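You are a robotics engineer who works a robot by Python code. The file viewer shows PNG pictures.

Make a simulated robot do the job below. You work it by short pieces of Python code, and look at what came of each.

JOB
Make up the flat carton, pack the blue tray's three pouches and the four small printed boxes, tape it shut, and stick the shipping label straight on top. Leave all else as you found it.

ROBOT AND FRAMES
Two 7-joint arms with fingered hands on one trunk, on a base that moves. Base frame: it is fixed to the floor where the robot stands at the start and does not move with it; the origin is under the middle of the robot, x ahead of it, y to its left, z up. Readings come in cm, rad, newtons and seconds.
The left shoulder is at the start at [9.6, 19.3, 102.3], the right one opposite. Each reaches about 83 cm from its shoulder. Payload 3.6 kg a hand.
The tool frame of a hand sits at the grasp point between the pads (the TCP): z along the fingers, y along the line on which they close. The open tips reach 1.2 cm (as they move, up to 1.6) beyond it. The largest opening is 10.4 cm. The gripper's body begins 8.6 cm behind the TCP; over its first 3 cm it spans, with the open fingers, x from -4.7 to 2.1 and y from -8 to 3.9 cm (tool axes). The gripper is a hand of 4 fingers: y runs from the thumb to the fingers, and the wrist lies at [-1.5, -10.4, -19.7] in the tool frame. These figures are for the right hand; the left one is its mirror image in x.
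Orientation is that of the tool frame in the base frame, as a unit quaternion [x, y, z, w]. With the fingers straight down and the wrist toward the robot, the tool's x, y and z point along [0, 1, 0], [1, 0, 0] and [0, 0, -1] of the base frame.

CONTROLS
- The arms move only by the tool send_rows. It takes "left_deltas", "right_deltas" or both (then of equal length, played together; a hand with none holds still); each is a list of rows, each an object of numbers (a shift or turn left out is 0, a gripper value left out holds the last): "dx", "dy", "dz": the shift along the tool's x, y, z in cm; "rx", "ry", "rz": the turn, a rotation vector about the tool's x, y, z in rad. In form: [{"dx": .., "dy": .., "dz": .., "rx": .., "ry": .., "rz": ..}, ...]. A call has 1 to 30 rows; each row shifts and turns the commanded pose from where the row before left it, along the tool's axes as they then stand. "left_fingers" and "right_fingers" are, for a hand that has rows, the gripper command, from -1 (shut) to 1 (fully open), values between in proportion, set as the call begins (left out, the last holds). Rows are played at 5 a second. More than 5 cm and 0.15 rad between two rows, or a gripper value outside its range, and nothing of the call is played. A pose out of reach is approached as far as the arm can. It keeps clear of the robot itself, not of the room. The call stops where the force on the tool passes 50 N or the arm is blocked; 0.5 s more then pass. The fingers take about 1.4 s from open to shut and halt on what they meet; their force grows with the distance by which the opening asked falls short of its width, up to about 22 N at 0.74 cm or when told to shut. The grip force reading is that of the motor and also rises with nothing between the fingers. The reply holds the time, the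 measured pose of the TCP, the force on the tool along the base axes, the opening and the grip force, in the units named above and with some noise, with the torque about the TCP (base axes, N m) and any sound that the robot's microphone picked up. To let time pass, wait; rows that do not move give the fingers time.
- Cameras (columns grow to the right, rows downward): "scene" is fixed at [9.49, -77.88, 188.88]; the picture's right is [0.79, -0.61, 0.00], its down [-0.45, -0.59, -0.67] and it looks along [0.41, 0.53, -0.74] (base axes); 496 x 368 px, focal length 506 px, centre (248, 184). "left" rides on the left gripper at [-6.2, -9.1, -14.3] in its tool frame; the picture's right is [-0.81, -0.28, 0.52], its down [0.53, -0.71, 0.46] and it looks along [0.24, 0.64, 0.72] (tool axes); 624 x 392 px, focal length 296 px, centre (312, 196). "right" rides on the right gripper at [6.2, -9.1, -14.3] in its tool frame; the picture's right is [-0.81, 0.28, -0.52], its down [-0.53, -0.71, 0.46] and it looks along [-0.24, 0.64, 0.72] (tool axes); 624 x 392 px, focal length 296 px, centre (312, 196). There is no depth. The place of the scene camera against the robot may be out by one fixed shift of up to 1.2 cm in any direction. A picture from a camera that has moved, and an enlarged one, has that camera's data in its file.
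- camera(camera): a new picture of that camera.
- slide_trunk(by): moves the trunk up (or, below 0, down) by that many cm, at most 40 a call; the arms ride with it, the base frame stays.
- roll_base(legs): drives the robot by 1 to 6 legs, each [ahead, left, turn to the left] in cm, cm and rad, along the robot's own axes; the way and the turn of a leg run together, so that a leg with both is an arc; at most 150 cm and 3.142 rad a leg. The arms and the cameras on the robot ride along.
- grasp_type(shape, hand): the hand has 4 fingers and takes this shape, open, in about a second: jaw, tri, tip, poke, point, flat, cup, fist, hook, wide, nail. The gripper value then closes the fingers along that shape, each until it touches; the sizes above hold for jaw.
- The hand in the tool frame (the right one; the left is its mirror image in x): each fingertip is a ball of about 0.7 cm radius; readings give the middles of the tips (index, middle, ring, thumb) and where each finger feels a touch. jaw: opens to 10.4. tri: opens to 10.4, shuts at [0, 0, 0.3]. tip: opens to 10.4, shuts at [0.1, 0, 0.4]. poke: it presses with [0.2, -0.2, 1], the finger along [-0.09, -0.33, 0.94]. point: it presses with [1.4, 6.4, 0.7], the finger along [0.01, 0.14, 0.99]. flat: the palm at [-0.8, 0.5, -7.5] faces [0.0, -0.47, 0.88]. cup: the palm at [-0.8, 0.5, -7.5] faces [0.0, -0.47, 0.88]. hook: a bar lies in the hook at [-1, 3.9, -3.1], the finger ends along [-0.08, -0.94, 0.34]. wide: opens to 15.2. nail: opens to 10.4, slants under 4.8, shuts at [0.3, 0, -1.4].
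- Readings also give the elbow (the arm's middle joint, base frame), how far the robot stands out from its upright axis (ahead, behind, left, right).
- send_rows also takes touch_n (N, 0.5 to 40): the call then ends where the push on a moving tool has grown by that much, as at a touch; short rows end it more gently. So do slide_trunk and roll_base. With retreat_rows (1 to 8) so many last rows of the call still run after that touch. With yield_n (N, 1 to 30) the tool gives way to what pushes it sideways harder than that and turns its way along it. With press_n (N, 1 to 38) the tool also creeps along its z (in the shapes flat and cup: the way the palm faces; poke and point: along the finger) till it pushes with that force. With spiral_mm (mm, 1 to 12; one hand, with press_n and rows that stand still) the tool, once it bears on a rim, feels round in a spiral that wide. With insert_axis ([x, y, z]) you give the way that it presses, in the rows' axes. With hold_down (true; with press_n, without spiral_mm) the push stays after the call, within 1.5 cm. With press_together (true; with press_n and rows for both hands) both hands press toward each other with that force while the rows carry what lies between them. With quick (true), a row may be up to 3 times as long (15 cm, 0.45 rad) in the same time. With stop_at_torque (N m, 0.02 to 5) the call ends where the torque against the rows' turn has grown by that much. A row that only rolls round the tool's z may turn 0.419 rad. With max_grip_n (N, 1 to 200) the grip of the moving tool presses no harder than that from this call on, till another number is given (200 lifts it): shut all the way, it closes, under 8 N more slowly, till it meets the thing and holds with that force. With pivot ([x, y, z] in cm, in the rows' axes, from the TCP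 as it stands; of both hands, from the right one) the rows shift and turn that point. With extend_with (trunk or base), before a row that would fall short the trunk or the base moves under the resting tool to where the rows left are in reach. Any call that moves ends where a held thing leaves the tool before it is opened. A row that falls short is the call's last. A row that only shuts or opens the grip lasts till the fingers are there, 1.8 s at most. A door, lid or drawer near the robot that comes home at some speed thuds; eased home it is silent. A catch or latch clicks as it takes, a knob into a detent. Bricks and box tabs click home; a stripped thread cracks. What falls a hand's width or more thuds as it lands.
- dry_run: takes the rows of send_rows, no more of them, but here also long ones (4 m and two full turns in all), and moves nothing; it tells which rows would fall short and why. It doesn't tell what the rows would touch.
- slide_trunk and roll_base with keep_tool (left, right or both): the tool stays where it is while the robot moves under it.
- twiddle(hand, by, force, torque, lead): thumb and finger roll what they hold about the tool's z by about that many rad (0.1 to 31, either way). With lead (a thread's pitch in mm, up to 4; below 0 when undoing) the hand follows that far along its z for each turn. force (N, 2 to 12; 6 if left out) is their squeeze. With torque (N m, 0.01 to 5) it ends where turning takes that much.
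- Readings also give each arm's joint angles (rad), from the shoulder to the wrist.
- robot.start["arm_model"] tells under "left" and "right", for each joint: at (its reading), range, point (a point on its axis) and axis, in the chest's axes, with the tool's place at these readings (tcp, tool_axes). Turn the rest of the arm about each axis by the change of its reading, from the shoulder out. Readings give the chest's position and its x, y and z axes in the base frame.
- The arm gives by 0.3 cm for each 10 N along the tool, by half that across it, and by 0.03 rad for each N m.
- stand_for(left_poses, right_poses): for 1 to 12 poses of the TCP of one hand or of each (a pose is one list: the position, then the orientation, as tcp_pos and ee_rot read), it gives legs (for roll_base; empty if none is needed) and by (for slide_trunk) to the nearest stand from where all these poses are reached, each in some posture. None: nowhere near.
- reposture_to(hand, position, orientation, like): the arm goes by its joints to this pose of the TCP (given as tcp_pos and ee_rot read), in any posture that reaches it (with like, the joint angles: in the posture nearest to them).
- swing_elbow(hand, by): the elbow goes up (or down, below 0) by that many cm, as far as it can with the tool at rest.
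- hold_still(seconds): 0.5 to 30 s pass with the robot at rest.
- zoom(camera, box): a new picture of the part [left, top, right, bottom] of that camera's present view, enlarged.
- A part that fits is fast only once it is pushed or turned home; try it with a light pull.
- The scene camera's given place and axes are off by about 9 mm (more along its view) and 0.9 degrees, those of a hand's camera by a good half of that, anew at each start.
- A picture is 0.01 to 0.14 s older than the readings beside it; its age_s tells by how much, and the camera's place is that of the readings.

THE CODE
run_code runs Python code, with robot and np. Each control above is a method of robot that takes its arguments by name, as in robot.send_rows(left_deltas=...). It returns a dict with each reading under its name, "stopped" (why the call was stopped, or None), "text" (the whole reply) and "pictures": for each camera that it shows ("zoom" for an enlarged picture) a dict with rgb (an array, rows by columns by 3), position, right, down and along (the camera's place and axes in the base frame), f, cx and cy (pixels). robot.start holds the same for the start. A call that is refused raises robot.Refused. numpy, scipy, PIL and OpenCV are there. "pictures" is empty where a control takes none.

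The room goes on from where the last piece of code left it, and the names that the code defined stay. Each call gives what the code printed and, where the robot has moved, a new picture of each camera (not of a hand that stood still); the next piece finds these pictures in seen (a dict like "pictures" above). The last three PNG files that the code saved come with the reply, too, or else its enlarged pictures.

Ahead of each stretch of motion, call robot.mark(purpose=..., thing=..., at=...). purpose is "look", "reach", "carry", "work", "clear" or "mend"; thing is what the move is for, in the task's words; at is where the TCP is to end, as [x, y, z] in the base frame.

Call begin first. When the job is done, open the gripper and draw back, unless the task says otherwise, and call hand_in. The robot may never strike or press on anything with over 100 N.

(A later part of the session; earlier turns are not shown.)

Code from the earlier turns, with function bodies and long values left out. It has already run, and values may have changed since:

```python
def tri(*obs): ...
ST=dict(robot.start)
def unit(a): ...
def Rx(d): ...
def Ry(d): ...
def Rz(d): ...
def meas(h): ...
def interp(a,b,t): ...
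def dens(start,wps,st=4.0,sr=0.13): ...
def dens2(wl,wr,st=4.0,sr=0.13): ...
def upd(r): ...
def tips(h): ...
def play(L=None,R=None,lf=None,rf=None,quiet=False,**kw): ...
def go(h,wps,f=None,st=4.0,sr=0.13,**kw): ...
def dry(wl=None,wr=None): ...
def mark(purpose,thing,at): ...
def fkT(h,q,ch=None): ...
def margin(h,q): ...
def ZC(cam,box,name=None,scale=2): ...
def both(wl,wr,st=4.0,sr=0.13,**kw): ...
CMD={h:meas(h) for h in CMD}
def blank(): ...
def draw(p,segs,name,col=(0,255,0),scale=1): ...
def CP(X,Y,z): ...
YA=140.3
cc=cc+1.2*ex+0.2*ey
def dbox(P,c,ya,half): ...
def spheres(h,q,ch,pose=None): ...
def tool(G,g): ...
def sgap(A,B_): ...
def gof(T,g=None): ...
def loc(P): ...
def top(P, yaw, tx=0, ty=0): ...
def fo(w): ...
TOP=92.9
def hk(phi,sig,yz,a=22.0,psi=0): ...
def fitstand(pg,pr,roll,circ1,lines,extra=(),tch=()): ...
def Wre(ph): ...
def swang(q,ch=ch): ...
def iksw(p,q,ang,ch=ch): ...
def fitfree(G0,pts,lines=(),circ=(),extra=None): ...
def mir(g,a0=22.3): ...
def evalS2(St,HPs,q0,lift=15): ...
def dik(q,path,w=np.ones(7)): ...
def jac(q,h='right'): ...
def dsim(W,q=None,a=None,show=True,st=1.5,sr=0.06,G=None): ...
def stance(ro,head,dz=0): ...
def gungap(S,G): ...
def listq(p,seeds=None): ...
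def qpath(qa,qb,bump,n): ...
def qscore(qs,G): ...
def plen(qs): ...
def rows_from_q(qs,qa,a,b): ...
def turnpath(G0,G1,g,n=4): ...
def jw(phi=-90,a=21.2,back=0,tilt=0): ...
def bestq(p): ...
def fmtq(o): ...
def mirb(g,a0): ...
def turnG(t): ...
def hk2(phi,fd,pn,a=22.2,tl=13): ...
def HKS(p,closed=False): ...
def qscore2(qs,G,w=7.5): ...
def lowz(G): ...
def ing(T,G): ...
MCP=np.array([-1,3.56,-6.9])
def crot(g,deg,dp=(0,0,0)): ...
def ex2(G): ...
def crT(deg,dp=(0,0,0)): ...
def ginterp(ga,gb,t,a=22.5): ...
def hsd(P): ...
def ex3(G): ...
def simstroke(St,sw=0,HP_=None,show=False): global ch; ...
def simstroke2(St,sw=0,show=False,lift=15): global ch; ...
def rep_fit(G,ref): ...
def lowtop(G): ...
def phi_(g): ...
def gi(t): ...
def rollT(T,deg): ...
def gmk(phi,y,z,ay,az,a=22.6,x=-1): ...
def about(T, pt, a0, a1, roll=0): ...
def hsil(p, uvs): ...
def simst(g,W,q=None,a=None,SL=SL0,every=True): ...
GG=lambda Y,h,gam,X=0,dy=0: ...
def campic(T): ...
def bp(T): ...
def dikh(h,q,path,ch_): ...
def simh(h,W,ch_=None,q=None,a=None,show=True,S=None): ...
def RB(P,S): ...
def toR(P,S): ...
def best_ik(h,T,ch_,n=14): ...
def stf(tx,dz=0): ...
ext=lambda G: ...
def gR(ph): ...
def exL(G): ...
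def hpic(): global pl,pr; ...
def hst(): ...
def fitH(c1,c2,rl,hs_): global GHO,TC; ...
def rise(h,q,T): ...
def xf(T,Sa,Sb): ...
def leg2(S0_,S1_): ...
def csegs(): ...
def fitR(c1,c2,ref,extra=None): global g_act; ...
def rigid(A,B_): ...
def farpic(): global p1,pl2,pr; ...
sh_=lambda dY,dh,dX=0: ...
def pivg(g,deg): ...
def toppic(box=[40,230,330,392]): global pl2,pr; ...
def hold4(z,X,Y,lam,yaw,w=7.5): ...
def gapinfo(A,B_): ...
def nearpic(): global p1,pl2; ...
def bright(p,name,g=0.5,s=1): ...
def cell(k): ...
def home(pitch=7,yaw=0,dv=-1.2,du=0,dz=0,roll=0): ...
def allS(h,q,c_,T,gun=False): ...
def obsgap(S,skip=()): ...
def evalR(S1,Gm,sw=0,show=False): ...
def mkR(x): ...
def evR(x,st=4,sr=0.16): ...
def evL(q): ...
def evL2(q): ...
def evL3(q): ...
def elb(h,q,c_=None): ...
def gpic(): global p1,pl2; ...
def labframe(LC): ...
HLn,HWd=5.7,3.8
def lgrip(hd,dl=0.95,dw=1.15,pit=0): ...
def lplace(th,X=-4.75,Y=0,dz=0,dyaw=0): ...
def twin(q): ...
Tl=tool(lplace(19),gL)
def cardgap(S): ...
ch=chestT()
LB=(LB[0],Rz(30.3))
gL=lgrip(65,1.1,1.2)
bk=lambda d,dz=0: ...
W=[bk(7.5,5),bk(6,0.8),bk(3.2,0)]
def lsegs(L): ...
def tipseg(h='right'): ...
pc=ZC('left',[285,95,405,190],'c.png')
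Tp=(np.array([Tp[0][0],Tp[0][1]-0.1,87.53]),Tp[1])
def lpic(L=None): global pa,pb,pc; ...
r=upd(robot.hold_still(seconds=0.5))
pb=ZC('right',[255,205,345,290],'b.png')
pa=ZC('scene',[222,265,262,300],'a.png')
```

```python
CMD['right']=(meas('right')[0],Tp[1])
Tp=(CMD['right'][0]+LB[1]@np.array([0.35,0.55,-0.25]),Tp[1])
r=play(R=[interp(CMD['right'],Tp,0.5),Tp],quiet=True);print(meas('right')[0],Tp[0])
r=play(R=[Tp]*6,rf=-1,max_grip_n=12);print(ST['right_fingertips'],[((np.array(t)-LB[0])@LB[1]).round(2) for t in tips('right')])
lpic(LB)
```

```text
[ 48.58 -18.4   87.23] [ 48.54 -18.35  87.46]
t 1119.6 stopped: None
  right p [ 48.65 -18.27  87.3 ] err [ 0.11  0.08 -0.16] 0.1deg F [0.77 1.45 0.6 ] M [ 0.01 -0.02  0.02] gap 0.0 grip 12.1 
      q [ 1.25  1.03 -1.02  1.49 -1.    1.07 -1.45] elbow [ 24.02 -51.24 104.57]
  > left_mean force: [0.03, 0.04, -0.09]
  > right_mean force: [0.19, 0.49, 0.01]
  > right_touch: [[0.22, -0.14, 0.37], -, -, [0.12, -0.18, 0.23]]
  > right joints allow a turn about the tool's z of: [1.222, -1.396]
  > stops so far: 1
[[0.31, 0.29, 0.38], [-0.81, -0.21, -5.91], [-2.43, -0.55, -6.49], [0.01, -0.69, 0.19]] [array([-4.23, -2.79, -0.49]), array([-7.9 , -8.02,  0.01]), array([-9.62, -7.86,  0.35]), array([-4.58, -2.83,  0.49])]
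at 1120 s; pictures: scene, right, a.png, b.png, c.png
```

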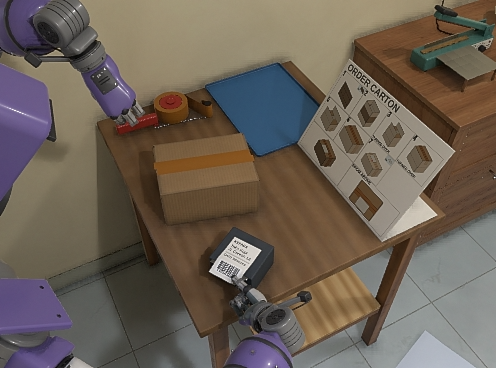

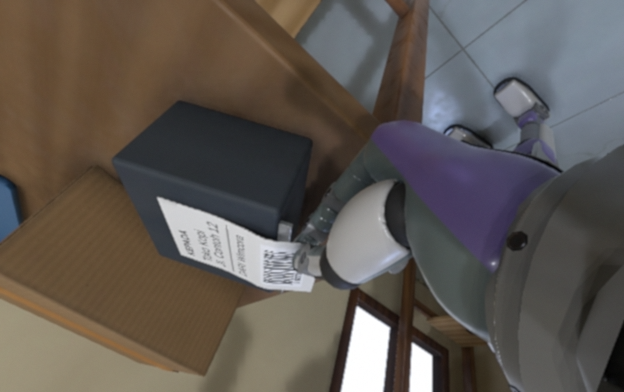

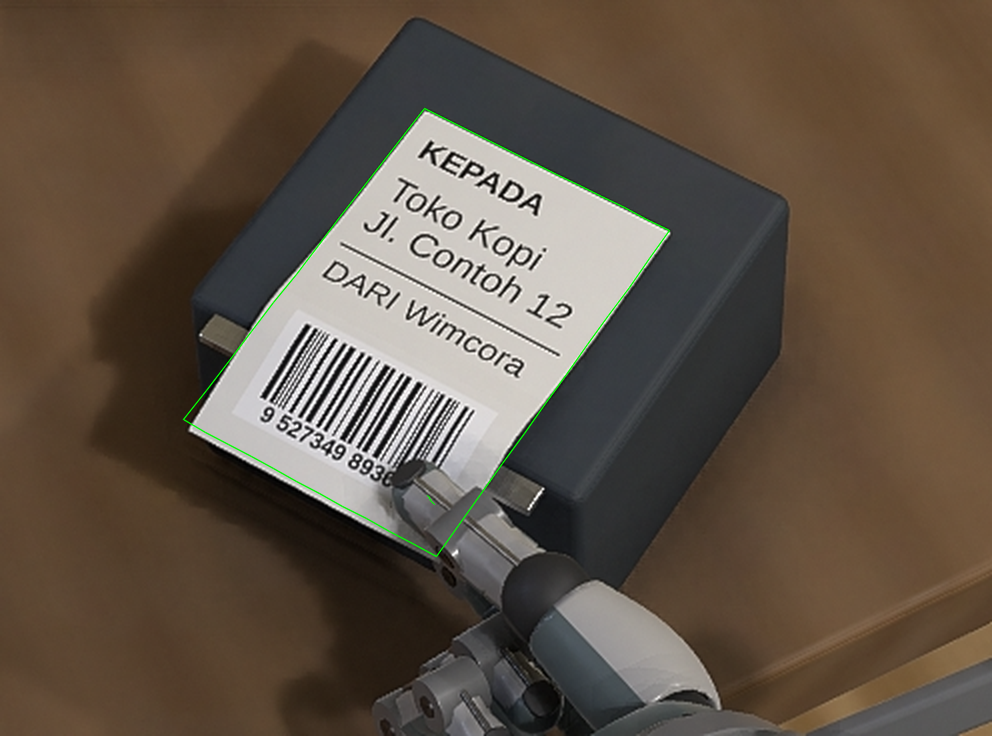

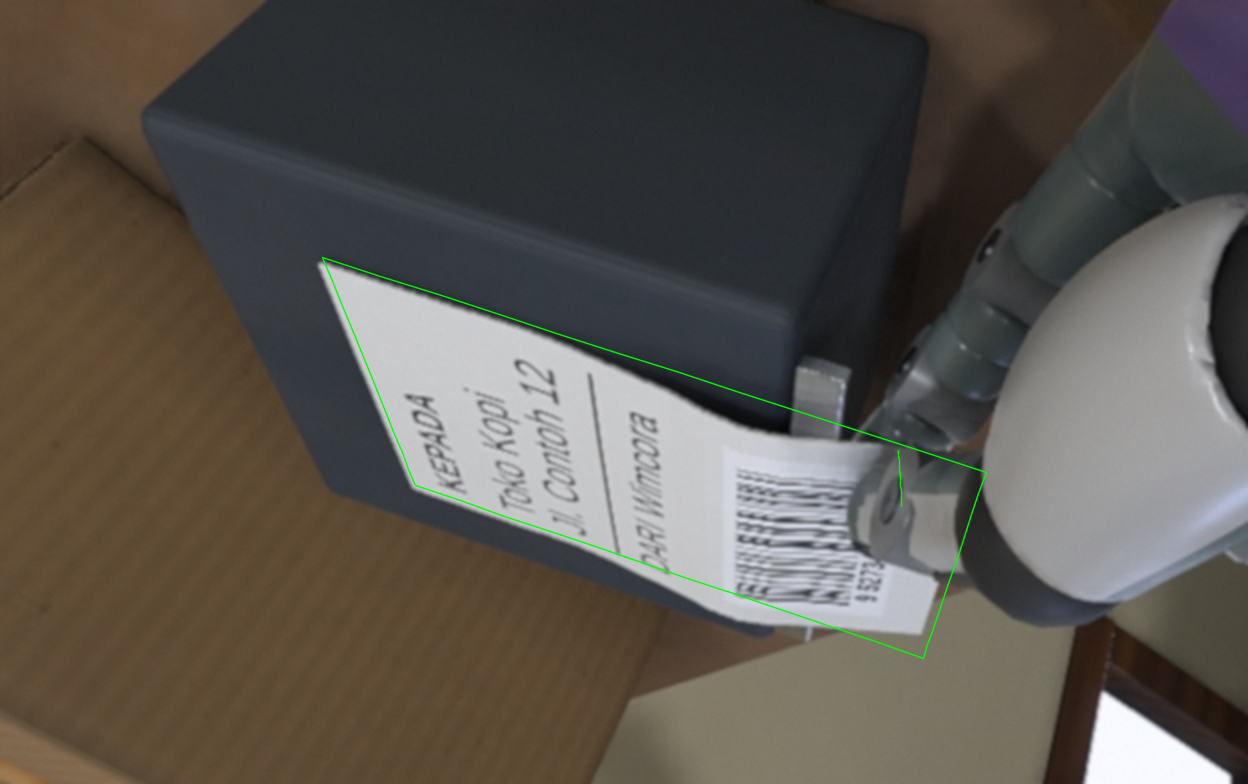

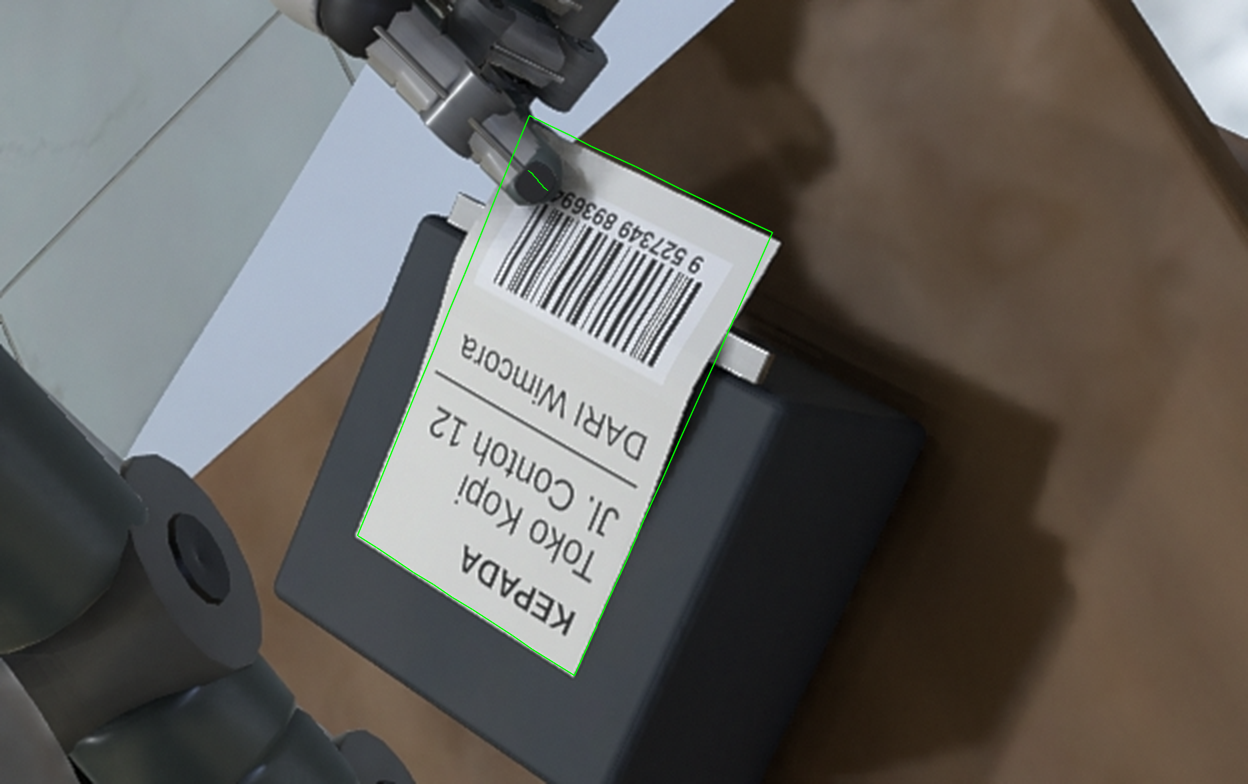

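```python
CMD['right']=(meas('right')[0],Tp[1]);Pk=CMD['right']
mark('carry','shipping label',Tl[0])
def peel(h): return (Pk[0]+LB[1]@np.array([9.8-np.sqrt(9.8**2-h*h)-0.15,0,h]),Pk[1])
r=play(R=[peel(h) for h in(0.4,0.9,1.5,2.1,2.7,3.3,3.9)],touch_n=4);print(ST['right_fingertips'])
lpic(LB)
```

```text
t 1121.7 stopped: None
  right p [ 48.94 -18.18  91.14] err [-0.28 -0.24 -0.06] 0.2deg F [ 0.49 -0.52  0.5 ] M [-0.01  0.01 -0.02] gap 0.0 grip 12.4 
      q [ 1.31  1.06 -1.    1.54 -1.    1.11 -1.36] elbow [ 24.04 -51.25 106.03]
  > right_touch: [[0.26, -0.21, 0.29], -, -, [0.24, -0.22, 0.17]]
  > right joints allow a turn about the tool's z of: [1.222, -1.571]
  > stops so far: 1
[[0.28, 0.19, 0.45], [-0.81, -0.21, -5.91], [-2.51, -0.35, -6.61], [0.01, -0.69, 0.19]]
at 1122 s; pictures: scene, right, a.png, b.png, c.png
```

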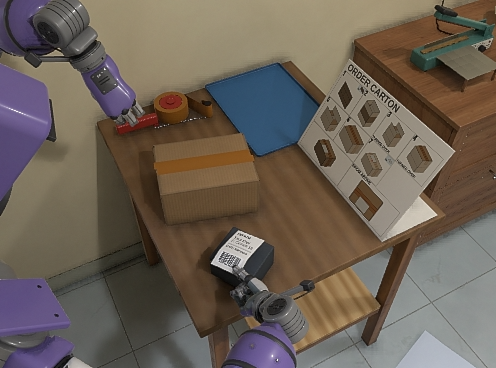

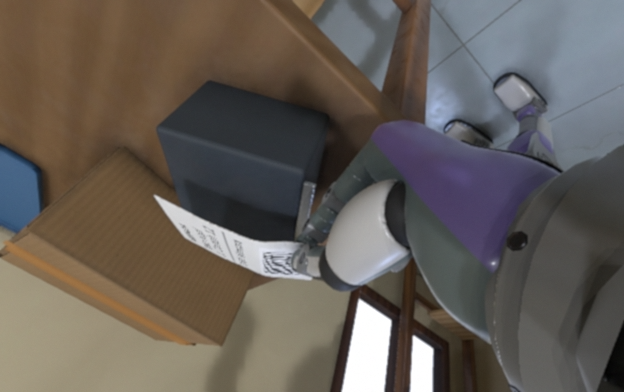

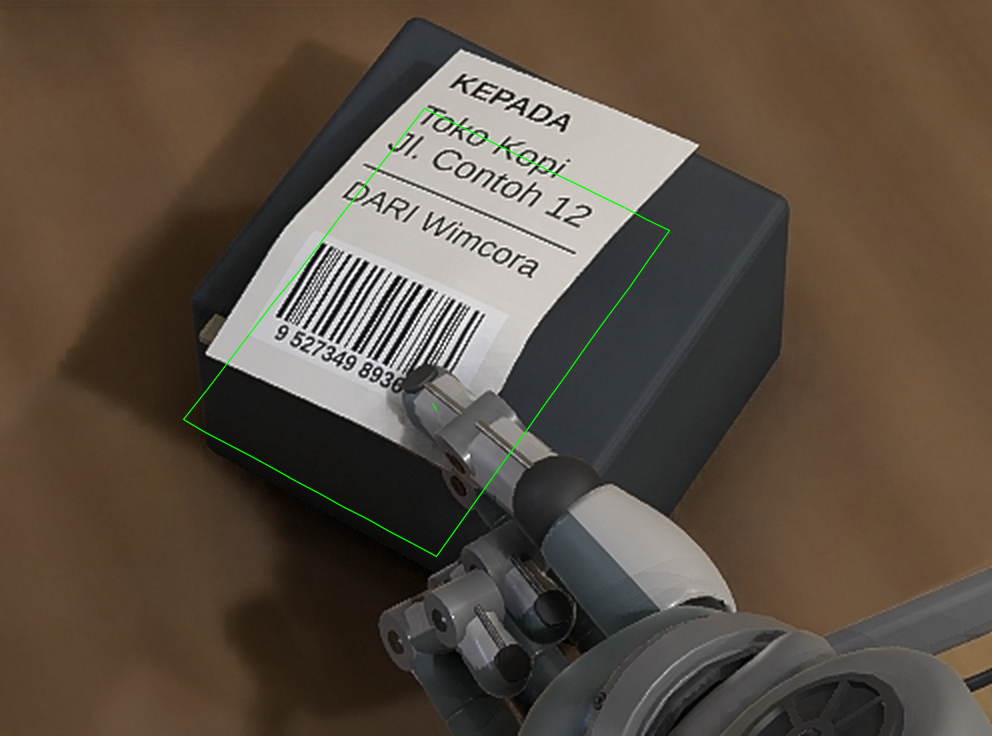

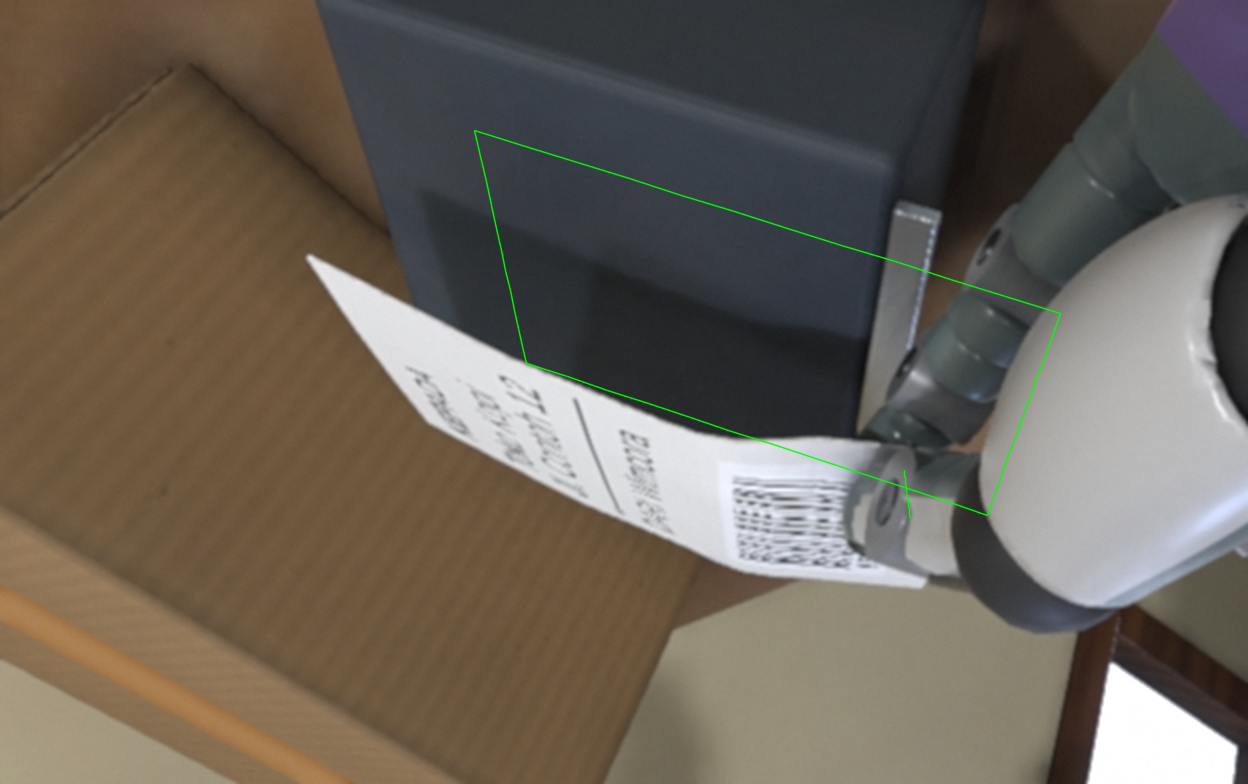

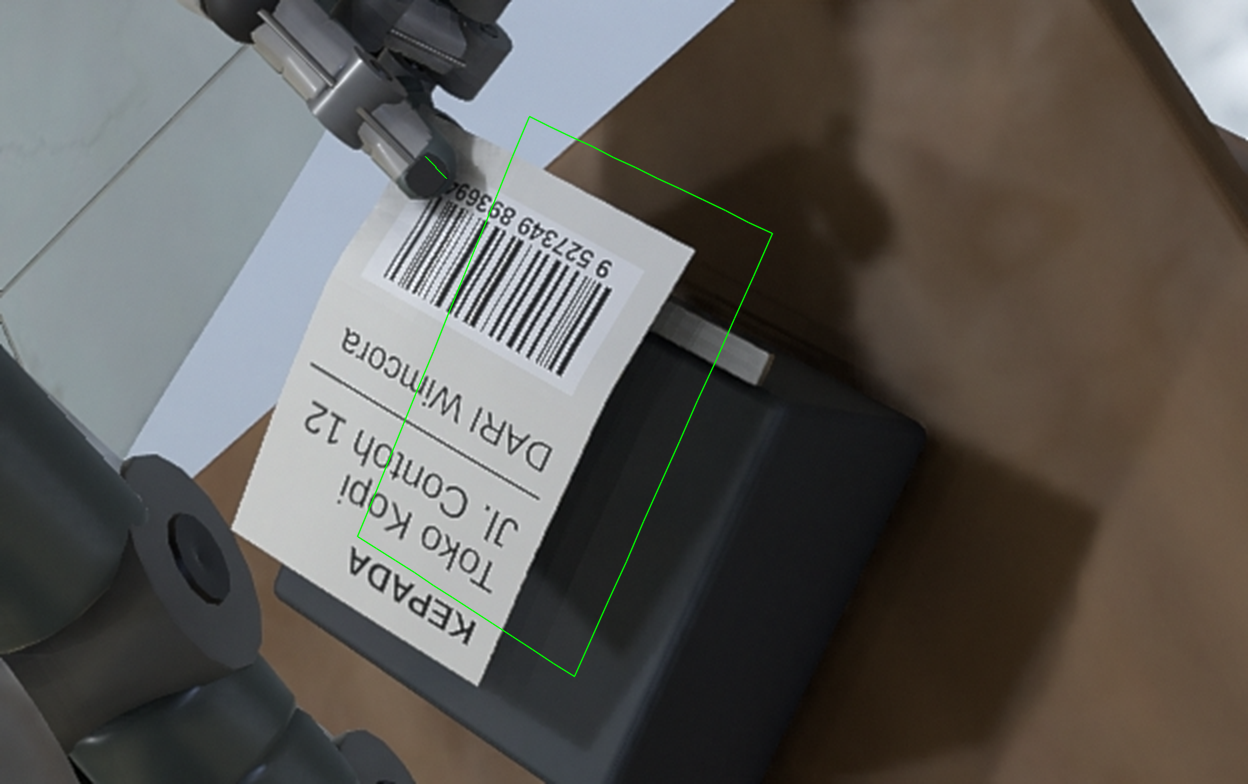

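```python
ob={'A':[(pa,459,50),(pb,428,423),(pc,480,686)],'B':[(pa,699,145),(pb,306,255),(pc,231,527)],'D':[(pa,206,354),(pb,922,588),(pc,695,251)],'hR':[(pa,537,325),(pb,695,432),(pc,327,283)],'hL':[(pa,295,215),(pb,735,572),(pc,612,395)]}
Rm=meas('right');LP={}
for k,o in ob.items():
    X,e=tri(*o);LP[k]=X;print(k,X,e,((X-Rm[0])@LB[1]).round(2))
print('tips',[((np.array(t)-Rm[0])@LB[1]).round(2) for t in tips('right')])
print('far edge heading',np.degrees(np.arctan2(*(LP['A']-LP['B'])[[1,0]]))-90,'left edge heading',np.degrees(np.arctan2(*(LP['A']-LP['D'])[[1,0]])))
ps_=ZC('scene',[145,120,275,230],'a.png');draw(ps_,csegs(),'a.png');pl2=ZC('left',[290,230,500,392],'b.png');draw(pl2,csegs(),'b.png');blank()
```

```text
A [55.15 -7.51 90.03] [0.11, 0.14, 0.04] [10.75  6.08 -1.11]
B [ 58.61 -14.19  91.59] [0.09, 0.13, 0.04] [10.37 -1.44  0.45]
D [ 45.22 -12.74  89.78] [0.09, 0.08, 0.02] [-0.47  6.58 -1.36]
hR [ 52.45 -17.16  92.07] [0.3, 0.12, 0.19] [ 3.55 -0.89  0.93]
hL [ 48.5  -10.81  90.79] [0.21, 0.11, 0.32] [ 3.34  6.59 -0.35]
tips [array([ 0.44,  0.29, -0.19]), array([-3.22, -5.02,  0.22]), array([-5.06, -4.94,  0.35]), array([0.09, 0.17, 0.69])]
far edge heading 27.40614451059126 left edge heading 27.786114998187475
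at 1122 s; pictures: a.png, b.png, x.png
```

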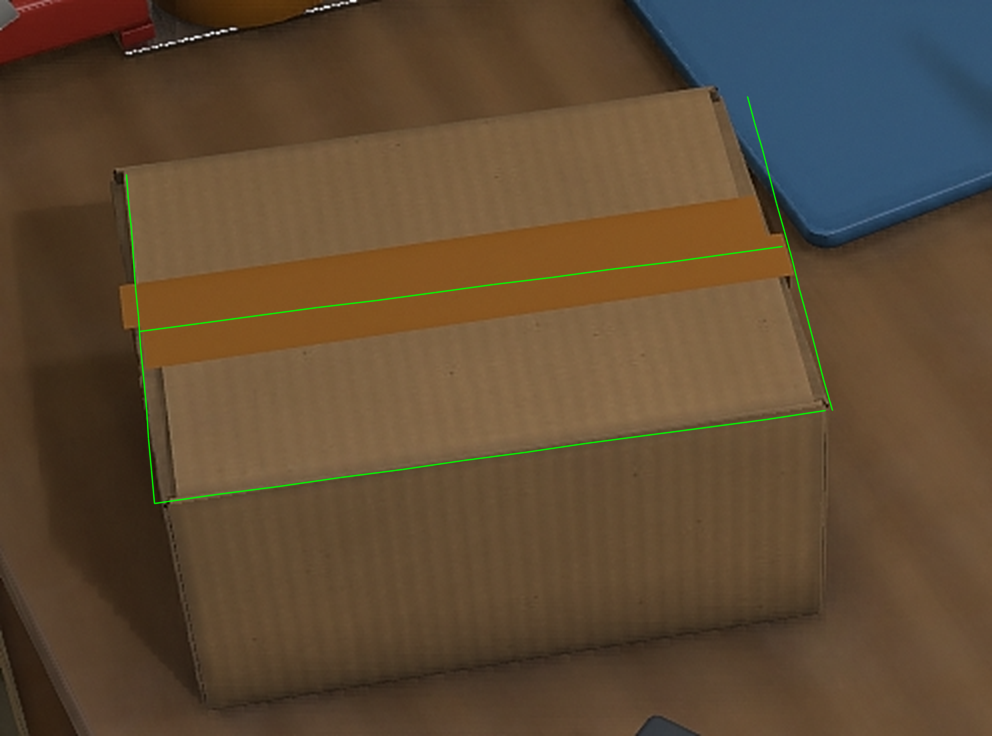

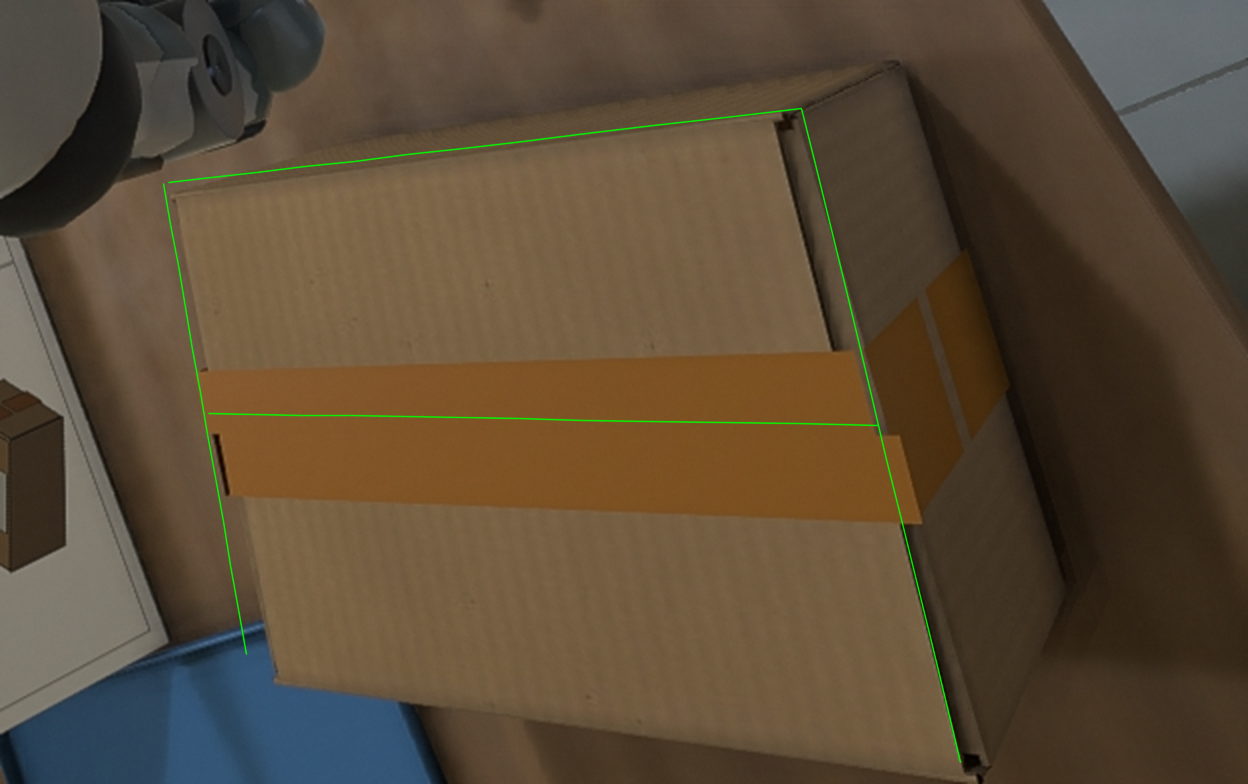

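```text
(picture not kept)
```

```python
def fchain(tipp,x,r_=0.92):
    # planar 3-link finger from the knuckle, DIP coupled to PIP
    M0=np.array([3.56,-6.9]);best_=None
    return M0
print(MCP if 'MCP' in globals() else None)
pa=ZC('scene',[222,255,282,310],'a.png');pc=ZC('left',[285,85,365,150],'c.png')
Rm=meas('right')
def tp(l): return Rm[0]+Rm[1]@np.array(l,float)
sg=[]
for ch_ in([(-0.9,3.56,-6.9),(-0.9,2.2,-3.0),(-0.85,-0.1,-3.9),(-0.81,-0.21,-5.91)],[(-2.7,3.56,-7.2),(-2.6,2.1,-3.5),(-2.55,-0.2,-4.6),(-2.51,-0.35,-6.61)],[(0.8,3.56,-6.9),(0.55,2.6,-2.9),(0.4,1.4,-0.9),(0.28,0.19,0.45)]):
    K=[tp(l) for l in ch_];sg+=list(zip(K[:-1],K[1:]))
draw(pa,sg,'a.png');draw(pc,sg,'c.png')
```

```text
[-1.    3.56 -6.9 ]
at 1122 s; pictures: a.png, c.png
```

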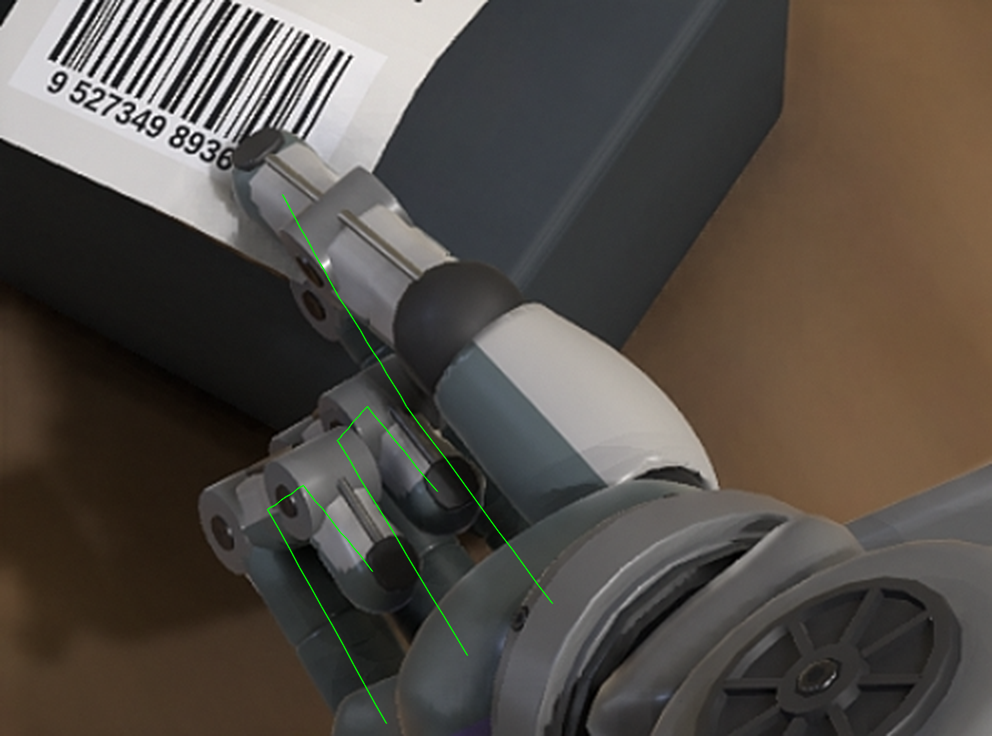

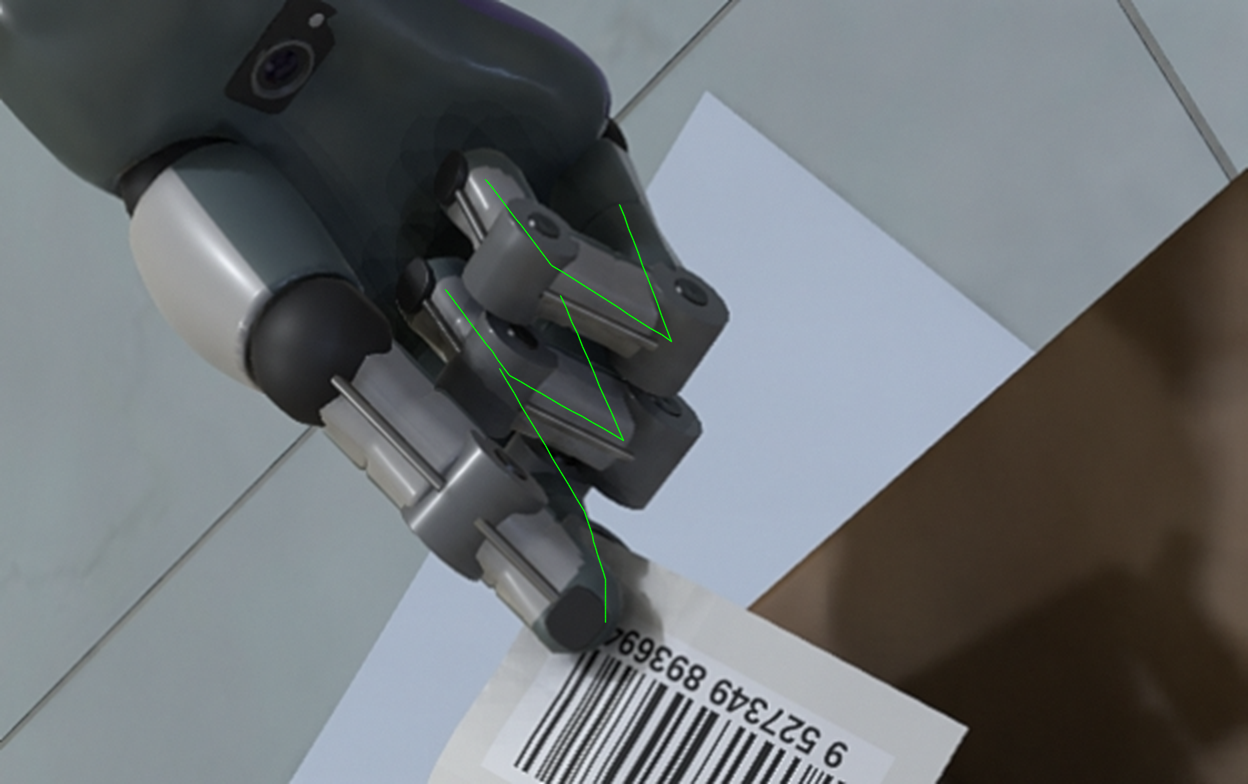

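```python
FCH=[[(-0.9,3.56,-6.9),(-0.9,2.5,-3.0),(-0.85,-0.1,-3.9),(-0.81,-0.21,-5.91)],[(-2.7,3.56,-7.2),(-2.7,2.4,-3.5),(-2.55,-0.3,-4.6),(-2.51,-0.35,-6.61)],[(0.8,3.56,-6.9),(0.55,2.6,-2.9),(0.4,1.4,-0.9),(0.28,0.3,0.45)],[(0.6,-3.8,-9),(0.6,-2.6,-4.5),(0.2,-1.9,-1.4),(0,-0.7,0.2)]]
def TPS(p,m=1,chains=FCH):
    S=[]
    for c in chains:
        c=np.array(c,float)*[m,1,1]
        for i in range(len(c)-1):
            for t in(0,.5):S.append((*(c[i]*(1-t)+c[i+1]*t),1.0))
        S.append((*c[-1],0.72))
    S+=[(0.6*m,-3.8,-9,2.0),(0.6*m,-3,-6,1.6),(-1.1*m,1.5,-8.3,2.5),(-2.6*m,1.8,-8.3,2.1),(0.3*m,1.8,-8.3,2.1),(-1.3*m,-2,-11,3.2),(-1.5*m,-6,-14,3.9),(-1.5*m,-10.4,-19.7,5.2),(6.2*m,-9.1,-14.3,2.3)]
    S=np.array(S);return np.c_[S[:,:3]@p[1].T+p[0],S[:,3]]
CB=((cc[0],cc[1],86.45),YA,(13,9.25,6.45))
def chord(LP):
    l=unit(LP['A']-LP['D']);w=LP['A']-LP['B'];w=unit(w-l*(w@l));return ((LP['A']+LP['B'])/2,np.column_stack([l,w,np.cross(l,w)]))
LF=chord(LP);gL2=ing(Rm,LF);print(gL2[0])
def lp2(be,th=0,X=-4.65,Y=-5.7,dz=0,dyaw=0):
    R_=Rz(YA-180+dyaw)@Ry(be)@Rx(-th);return (CP(X,Y,TOP+dz+HWd*np.sin(np.radians(th))),R_)
for be in(10,14,18,22,26):
    print(be,[(th,round(float((dbox(TPS(tool(lp2(be,th),gL2))[:,:3],*CB)-TPS(tool(lp2(be,th),gL2))[:,3]).min()),2),round(float(tool(lp2(be,th),gL2)[0][2]-TOP),1)) for th in(0,4,8,12)])
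print(lp2(18)[1][:,0],lp2(18,8)[1][:,1])
for be,th in((18,3),):
    T=tool(lp2(be,th),gL2);W=[(CMD['right'][0]+[0,0,8],CMD['right'][1]),(T[0]+[0,-3,5],T[1]),T];qRl,E,M=simh('right',W);print(loc(T[0]))
```

```text
[-10.43  -2.84  -0.01]
10 [(0, -1.26, 1.8), (4, -0.88, 2.3), (8, -0.3, 2.7), (12, 0.29, 3.2)]
14 [(0, -0.77, 2.5), (4, -0.19, 3.0), (8, 0.3, 3.4), (12, 0.89, 3.9)]
18 [(0, -0.28, 3.2), (4, 0.31, 3.7), (8, 0.94, 4.1), (12, 1.57, 4.6)]
22 [(0, 0.37, 3.9), (4, 1.01, 4.3), (8, 1.65, 4.8), (12, 2.29, 5.2)]
26 [(0, 1.12, 4.6), (4, 1.75, 5.0), (8, 2.38, 5.4), (12, 3.02, 5.9)]
[ 0.9  -0.29 -0.31] [ 0.26  0.96 -0.13]
   right [ 49. -18.  99.] [ 1.4  1.1 -1.   1.6 -1.   1.2 -1.2] e0.0 m0.82 (18.3, 'printer') elb [ 24. -52. 109.]
   right [ 50.   6. 101.] [ 1.6  0.6 -1.2  2.  -2.3  0.9  0.9] e0.0 m0.50 (17.8, 'label') elb [ 33. -39. 105.]
   right [50.  9. 96.] [ 1.5  0.5 -1.2  1.9 -2.4  0.8  0.9] e0.0 m0.46 (13.4, 'label') elb [ 33. -36. 103.]
[-7.49  4.18 96.45]
at 1122 s; pictures: none, as the robot has not moved
```

```python
BE,TH=22.5,2
TLp=tool(lp2(BE,TH,dyaw=-0.5),gL2);qR=np.array(ST['right_joint angles']);qL=np.array(ST['left_joint angles']);CMD['left']=meas('left')
WR=[(CMD['right'][0]+[0,1,8],interp(CMD['right'],TLp,0.2)[1]),(TLp[0]+[0,-5,5.5],interp(CMD['right'],TLp,0.92)[1]),(TLp[0]+[0,0,2.5],TLp[1])]
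qRl,E,M=simh('right',WR+[TLp]);SR=np.r_[spheres('right',qRl,ch),TPS(TLp)]
PCH=[FCH[0],FCH[1],[(0.8,3.56,-6.9),(0.6,2.0,-3.0),(0.45,0.8,-1.2),(0.25,0.03,0.35)],[(0.6,-3.8,-9),(1.0,-3.6,-5),(0.5,-2.8,-3.0),(-0.5,-1.5,-3.0)]]
def poke(X,Y,h,yaw,tx,ty=0):
    R_=top((0,0,0),yaw,tx,ty)[1];c=np.array([-0.26,0.03,0.34]);return (CP(X,Y,TOP+h+0.7)-R_@c,R_)
print(meas('left')[1].round(2))
for yaw in(-20,-45,-70,-95):
  for tx,ty in((0,0),(15,0),(15,-12),(15,12)):
    T=poke(-4.65,-3.8,0,yaw,tx,ty);W=[(T[0]+[-3,3,12],T[1]),T]
    ps_=dens(CMD['left'],W,3,0.1);o=dikh('left',qL,ps_,ch);S_=TPS(T,-1,PCH)
    print(yaw,tx,ty,len(ps_),o[-1].round(1),'M%.2f'%min(margin('left',q) for q in o),'E%.1f'%np.linalg.norm(fkT('left',o[-1],ch)[0]-T[0]),'gapR',sgap(np.r_[spheres('left',o[-1],ch),S_],SR),'low %.1f'%(np.sort(S_[:,2]-S_[:,3]-TOP)[3]),elb('left',o[-1]).round(0))
```

```text
right [ 49. -17.  99.] [ 1.4  1.2 -1.   1.8 -1.   1.  -1. ] e0.0 m0.75 (18.2, 'printer') elb [ 23. -53. 109.]
   right [ 51.   4. 103.] [ 1.7  0.7 -1.2  2.  -2.1  0.8  0.8] e0.0 m0.50 (19.2, 'label') elb [ 33. -41. 107.]
   right [ 51.   9. 100.] [ 1.6  0.5 -1.2  1.9 -2.3  0.9  1. ] e0.0 m0.54 (15.8, 'label') elb [ 34. -36. 105.]
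   right [51.  9. 97.] [ 1.6  0.5 -1.3  1.9 -2.3  0.8  0.9] e0.0 m0.54 (14.0, 'label') elb [ 33. -36. 104.]
[[ 0.95  0.16  0.28]
 [ 0.05 -0.93  0.36]
 [ 0.32 -0.33 -0.89]]
-20 0 0 18 [ 2.4  0.3 -2.5  1.1 -0.6  0.4  3. ] M0.01 E2.8 gapR 2.7 low 2.1 [ 26.  21. 126.]
-20 15 0 18 [ 2.4  0.1 -2.6  0.9 -0.6  0.8  3. ] M0.00 E0.1 gapR 4.2 low 1.7 [ 28.  17. 125.]
-20 15 -12 17 [ 2.3  0.  -2.5  0.7 -0.8  0.8  3. ] M0.00 E3.5 gapR 3.6 low 1.6 [ 29.  14. 123.]
-20 15 12 19 [ 2.3  0.2 -2.4  0.8 -0.6  0.9  2.9] M0.00 E0.0 gapR 4.6 low 1.7 [ 28.  19. 122.]
-45 0 0 14 [ 2.1  0.5 -1.7  1.1 -1.2  0.9  2.7] M0.27 E0.0 gapR 3.7 low 2.1 [ 25.  26. 117.]
-45 15 0 14 [ 2.1  0.2 -1.8  0.8 -1.2  1.1  2.6] M0.28 E0.0 gapR 4.5 low 1.7 [ 28.  20. 118.]
-45 15 -12 14 [ 2.2  0.3 -1.8  1.1 -1.4  1.   2.8] M0.18 E0.0 gapR 3.6 low 1.6 [ 27.  22. 119.]
-45 15 12 15 [ 2.1  0.1 -1.7  0.3 -1.   1.4  2.4] M0.27 E0.7 gapR 5.3 low 1.7 [ 30.  15. 116.]
-70 0 0 14 [ 2.   0.3 -1.6  0.6 -1.   1.2  2. ] M0.30 E0.0 gapR 5.2 low 2.1 [ 28.  21. 115.]
-70 15 0 14 [ 2.1  0.  -1.7  0.3 -1.1  1.4  2. ] M0.29 E0.0 gapR 5.3 low 1.7 [ 30.  14. 116.]
-70 15 -12 14 [ 2.1  0.3 -1.7  0.9 -1.3  1.1  2.2] M0.29 E0.0 gapR 4.1 low 1.6 [ 28.  22. 118.]
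-70 15 12 14 [ 2.   0.1 -1.5  0.5 -1.2  1.5  2.2] M0.30 E4.3 gapR 4.9 low 1.7 [ 29.  17. 116.]
-95 0 0 14 [ 1.9  0.1 -1.3  0.2 -1.2  1.5  1.5] M0.20 E3.7 gapR 5.0 low 2.1 [ 29.  16. 114.]
-95 15 0 14 [ 2.   0.  -1.5  0.2 -1.2  1.6  1.5] M0.20 E2.5 gapR 5.1 low 1.7 [ 30.  13. 116.]
-95 15 -12 14 [ 2.1  0.2 -1.6  0.7 -1.2  1.3  1.6] M0.30 E0.0 gapR 3.9 low 1.6 [ 28.  20. 117.]
-95 15 12 14 [ 2.1  0.  -1.9  0.3 -0.9  1.7  1.6] M0.14 E6.3 gapR 2.9 low 1.7 [ 30.  14. 116.]
at 1122 s; pictures: none, as the robot has not moved
```

```python
PKo=(-52,3,-5);TPk=poke(-4.65,-3.8,0,*PKo)
r=upd(robot.grasp_type(shape='poke',hand='left'));print(ST['left_fingertips']);CMD['left']=meas('left')
Lh=poke(0,-3.8,8,*PKo);WL=[interp(CMD['left'],Lh,0.25),(interp(CMD['left'],Lh,0.7)[0]+[0,3,2],interp(CMD['left'],Lh,0.7)[1]),Lh]
PL,PR=dens2(WL,WR,3.0,0.11);oL=dikh('left',qL,PL,ch);oR=dikh('right',qR,PR,ch)
gp=[sgap(np.r_[spheres('left',a,ch),TPS(p,-1,PCH)],np.r_[spheres('right',b2,ch),TPS(p2)]) for a,p,b2,p2 in zip(oL,PL,oR,PR)];print(gp,[round(float(gof(p,gL2)[0][2]),1) for p in PR])
d=dry(WL,WR)
if min(gp)>3 and 'every' in d['text']:
    r=both(WL,WR,st=3.0,sr=0.11);print(ST['right_fingertips'])
def cpic(L=None):
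    global pa,pb,pc
    s=csegs()+(lsegs(L) if L else [])
    pa=ZC('scene',[160,130,260,215],'a.png');draw(pa,s,'a.png');pb=ZC('right',[100,130,370,330],'b.png');draw(pb,s,'b.png');pc=ZC('left',[200,60,500,330],'c.png');draw(pc,s,'c.png')
LT=(CP(-4.65,0,TOP),Rz(YA-180));cpic(LT)
```

```text
[[-0.2, 0.57, 0.44], [0.93, -0.34, -4.17], [2.49, -0.71, -4.93], [-1.18, 0.12, -3.81]]
[34.8, 31.4, 28.3, 25.7, 23.2, 20.6, 18.0, 15.6, 13.2, 11.0, 9.6, 8.7, 8.4, 8.8] [93.3, 95.8, 98.3, 98.4, 98.6, 98.7, 98.7, 98.8, 98.8, 98.9, 98.0, 97.2, 96.4, 95.5]
every row is in reach
left fingertips at the last pose, as now bent (base frame): [[61.8, 2.6, 101.6], [62.1, 3.5, 106.4], [63.4, 4.4, 107.2], [60.6, 2.1, 105.7]]
right fingertips at the last pose, as now bent (base frame): [[51.5, -0.1, 99.3], [46.0, -3.3, 100.2], [44.6, -2.6, 101.1], [51.5, -0.4, 100.2]]
t 1126.7 stopped: None
  left p [ 60.11  13.38 102.01] err [-0.29  0.04  0.05] 0.0deg F [ 0.47  0.79 -0.3 ] M [ 0.01 -0.03 -0.01] gap 0.01 grip 0.1 
      q [ 2.21  0.44 -1.67  0.9  -1.13  1.1   2.41] elbow [ 25.37  25.48 120.68]
  right p [50.39  8.42 99.61] err [-0.2 -0.1  0. ] 0.4deg F [-0.36  0.34 -0.6 ] M [ 0.02 -0.01  0.01] gap 0.0 grip 11.8 
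      q [ 1.59  0.52 -1.22  1.9  -2.27  0.85  0.95] elbow [ 33.38 -36.14 104.65]
  > right_touch: [[0.2, -0.14, 0.29], -, -, [0.15, -0.18, 0.34]]
  > left joints allow a turn about the tool's z of: [0.349, -0.349]
  > right joints allow a turn about the tool's z of: [3.142, -2.094]
  > stops so far: 1
[[0.28, 0.19, 0.45], [-0.81, -0.21, -5.91], [-2.51, -0.35, -6.61], [0.1, -0.72, 0.25]]
at 1127 s; pictures: scene, right, left, a.png, b.png, c.png
```

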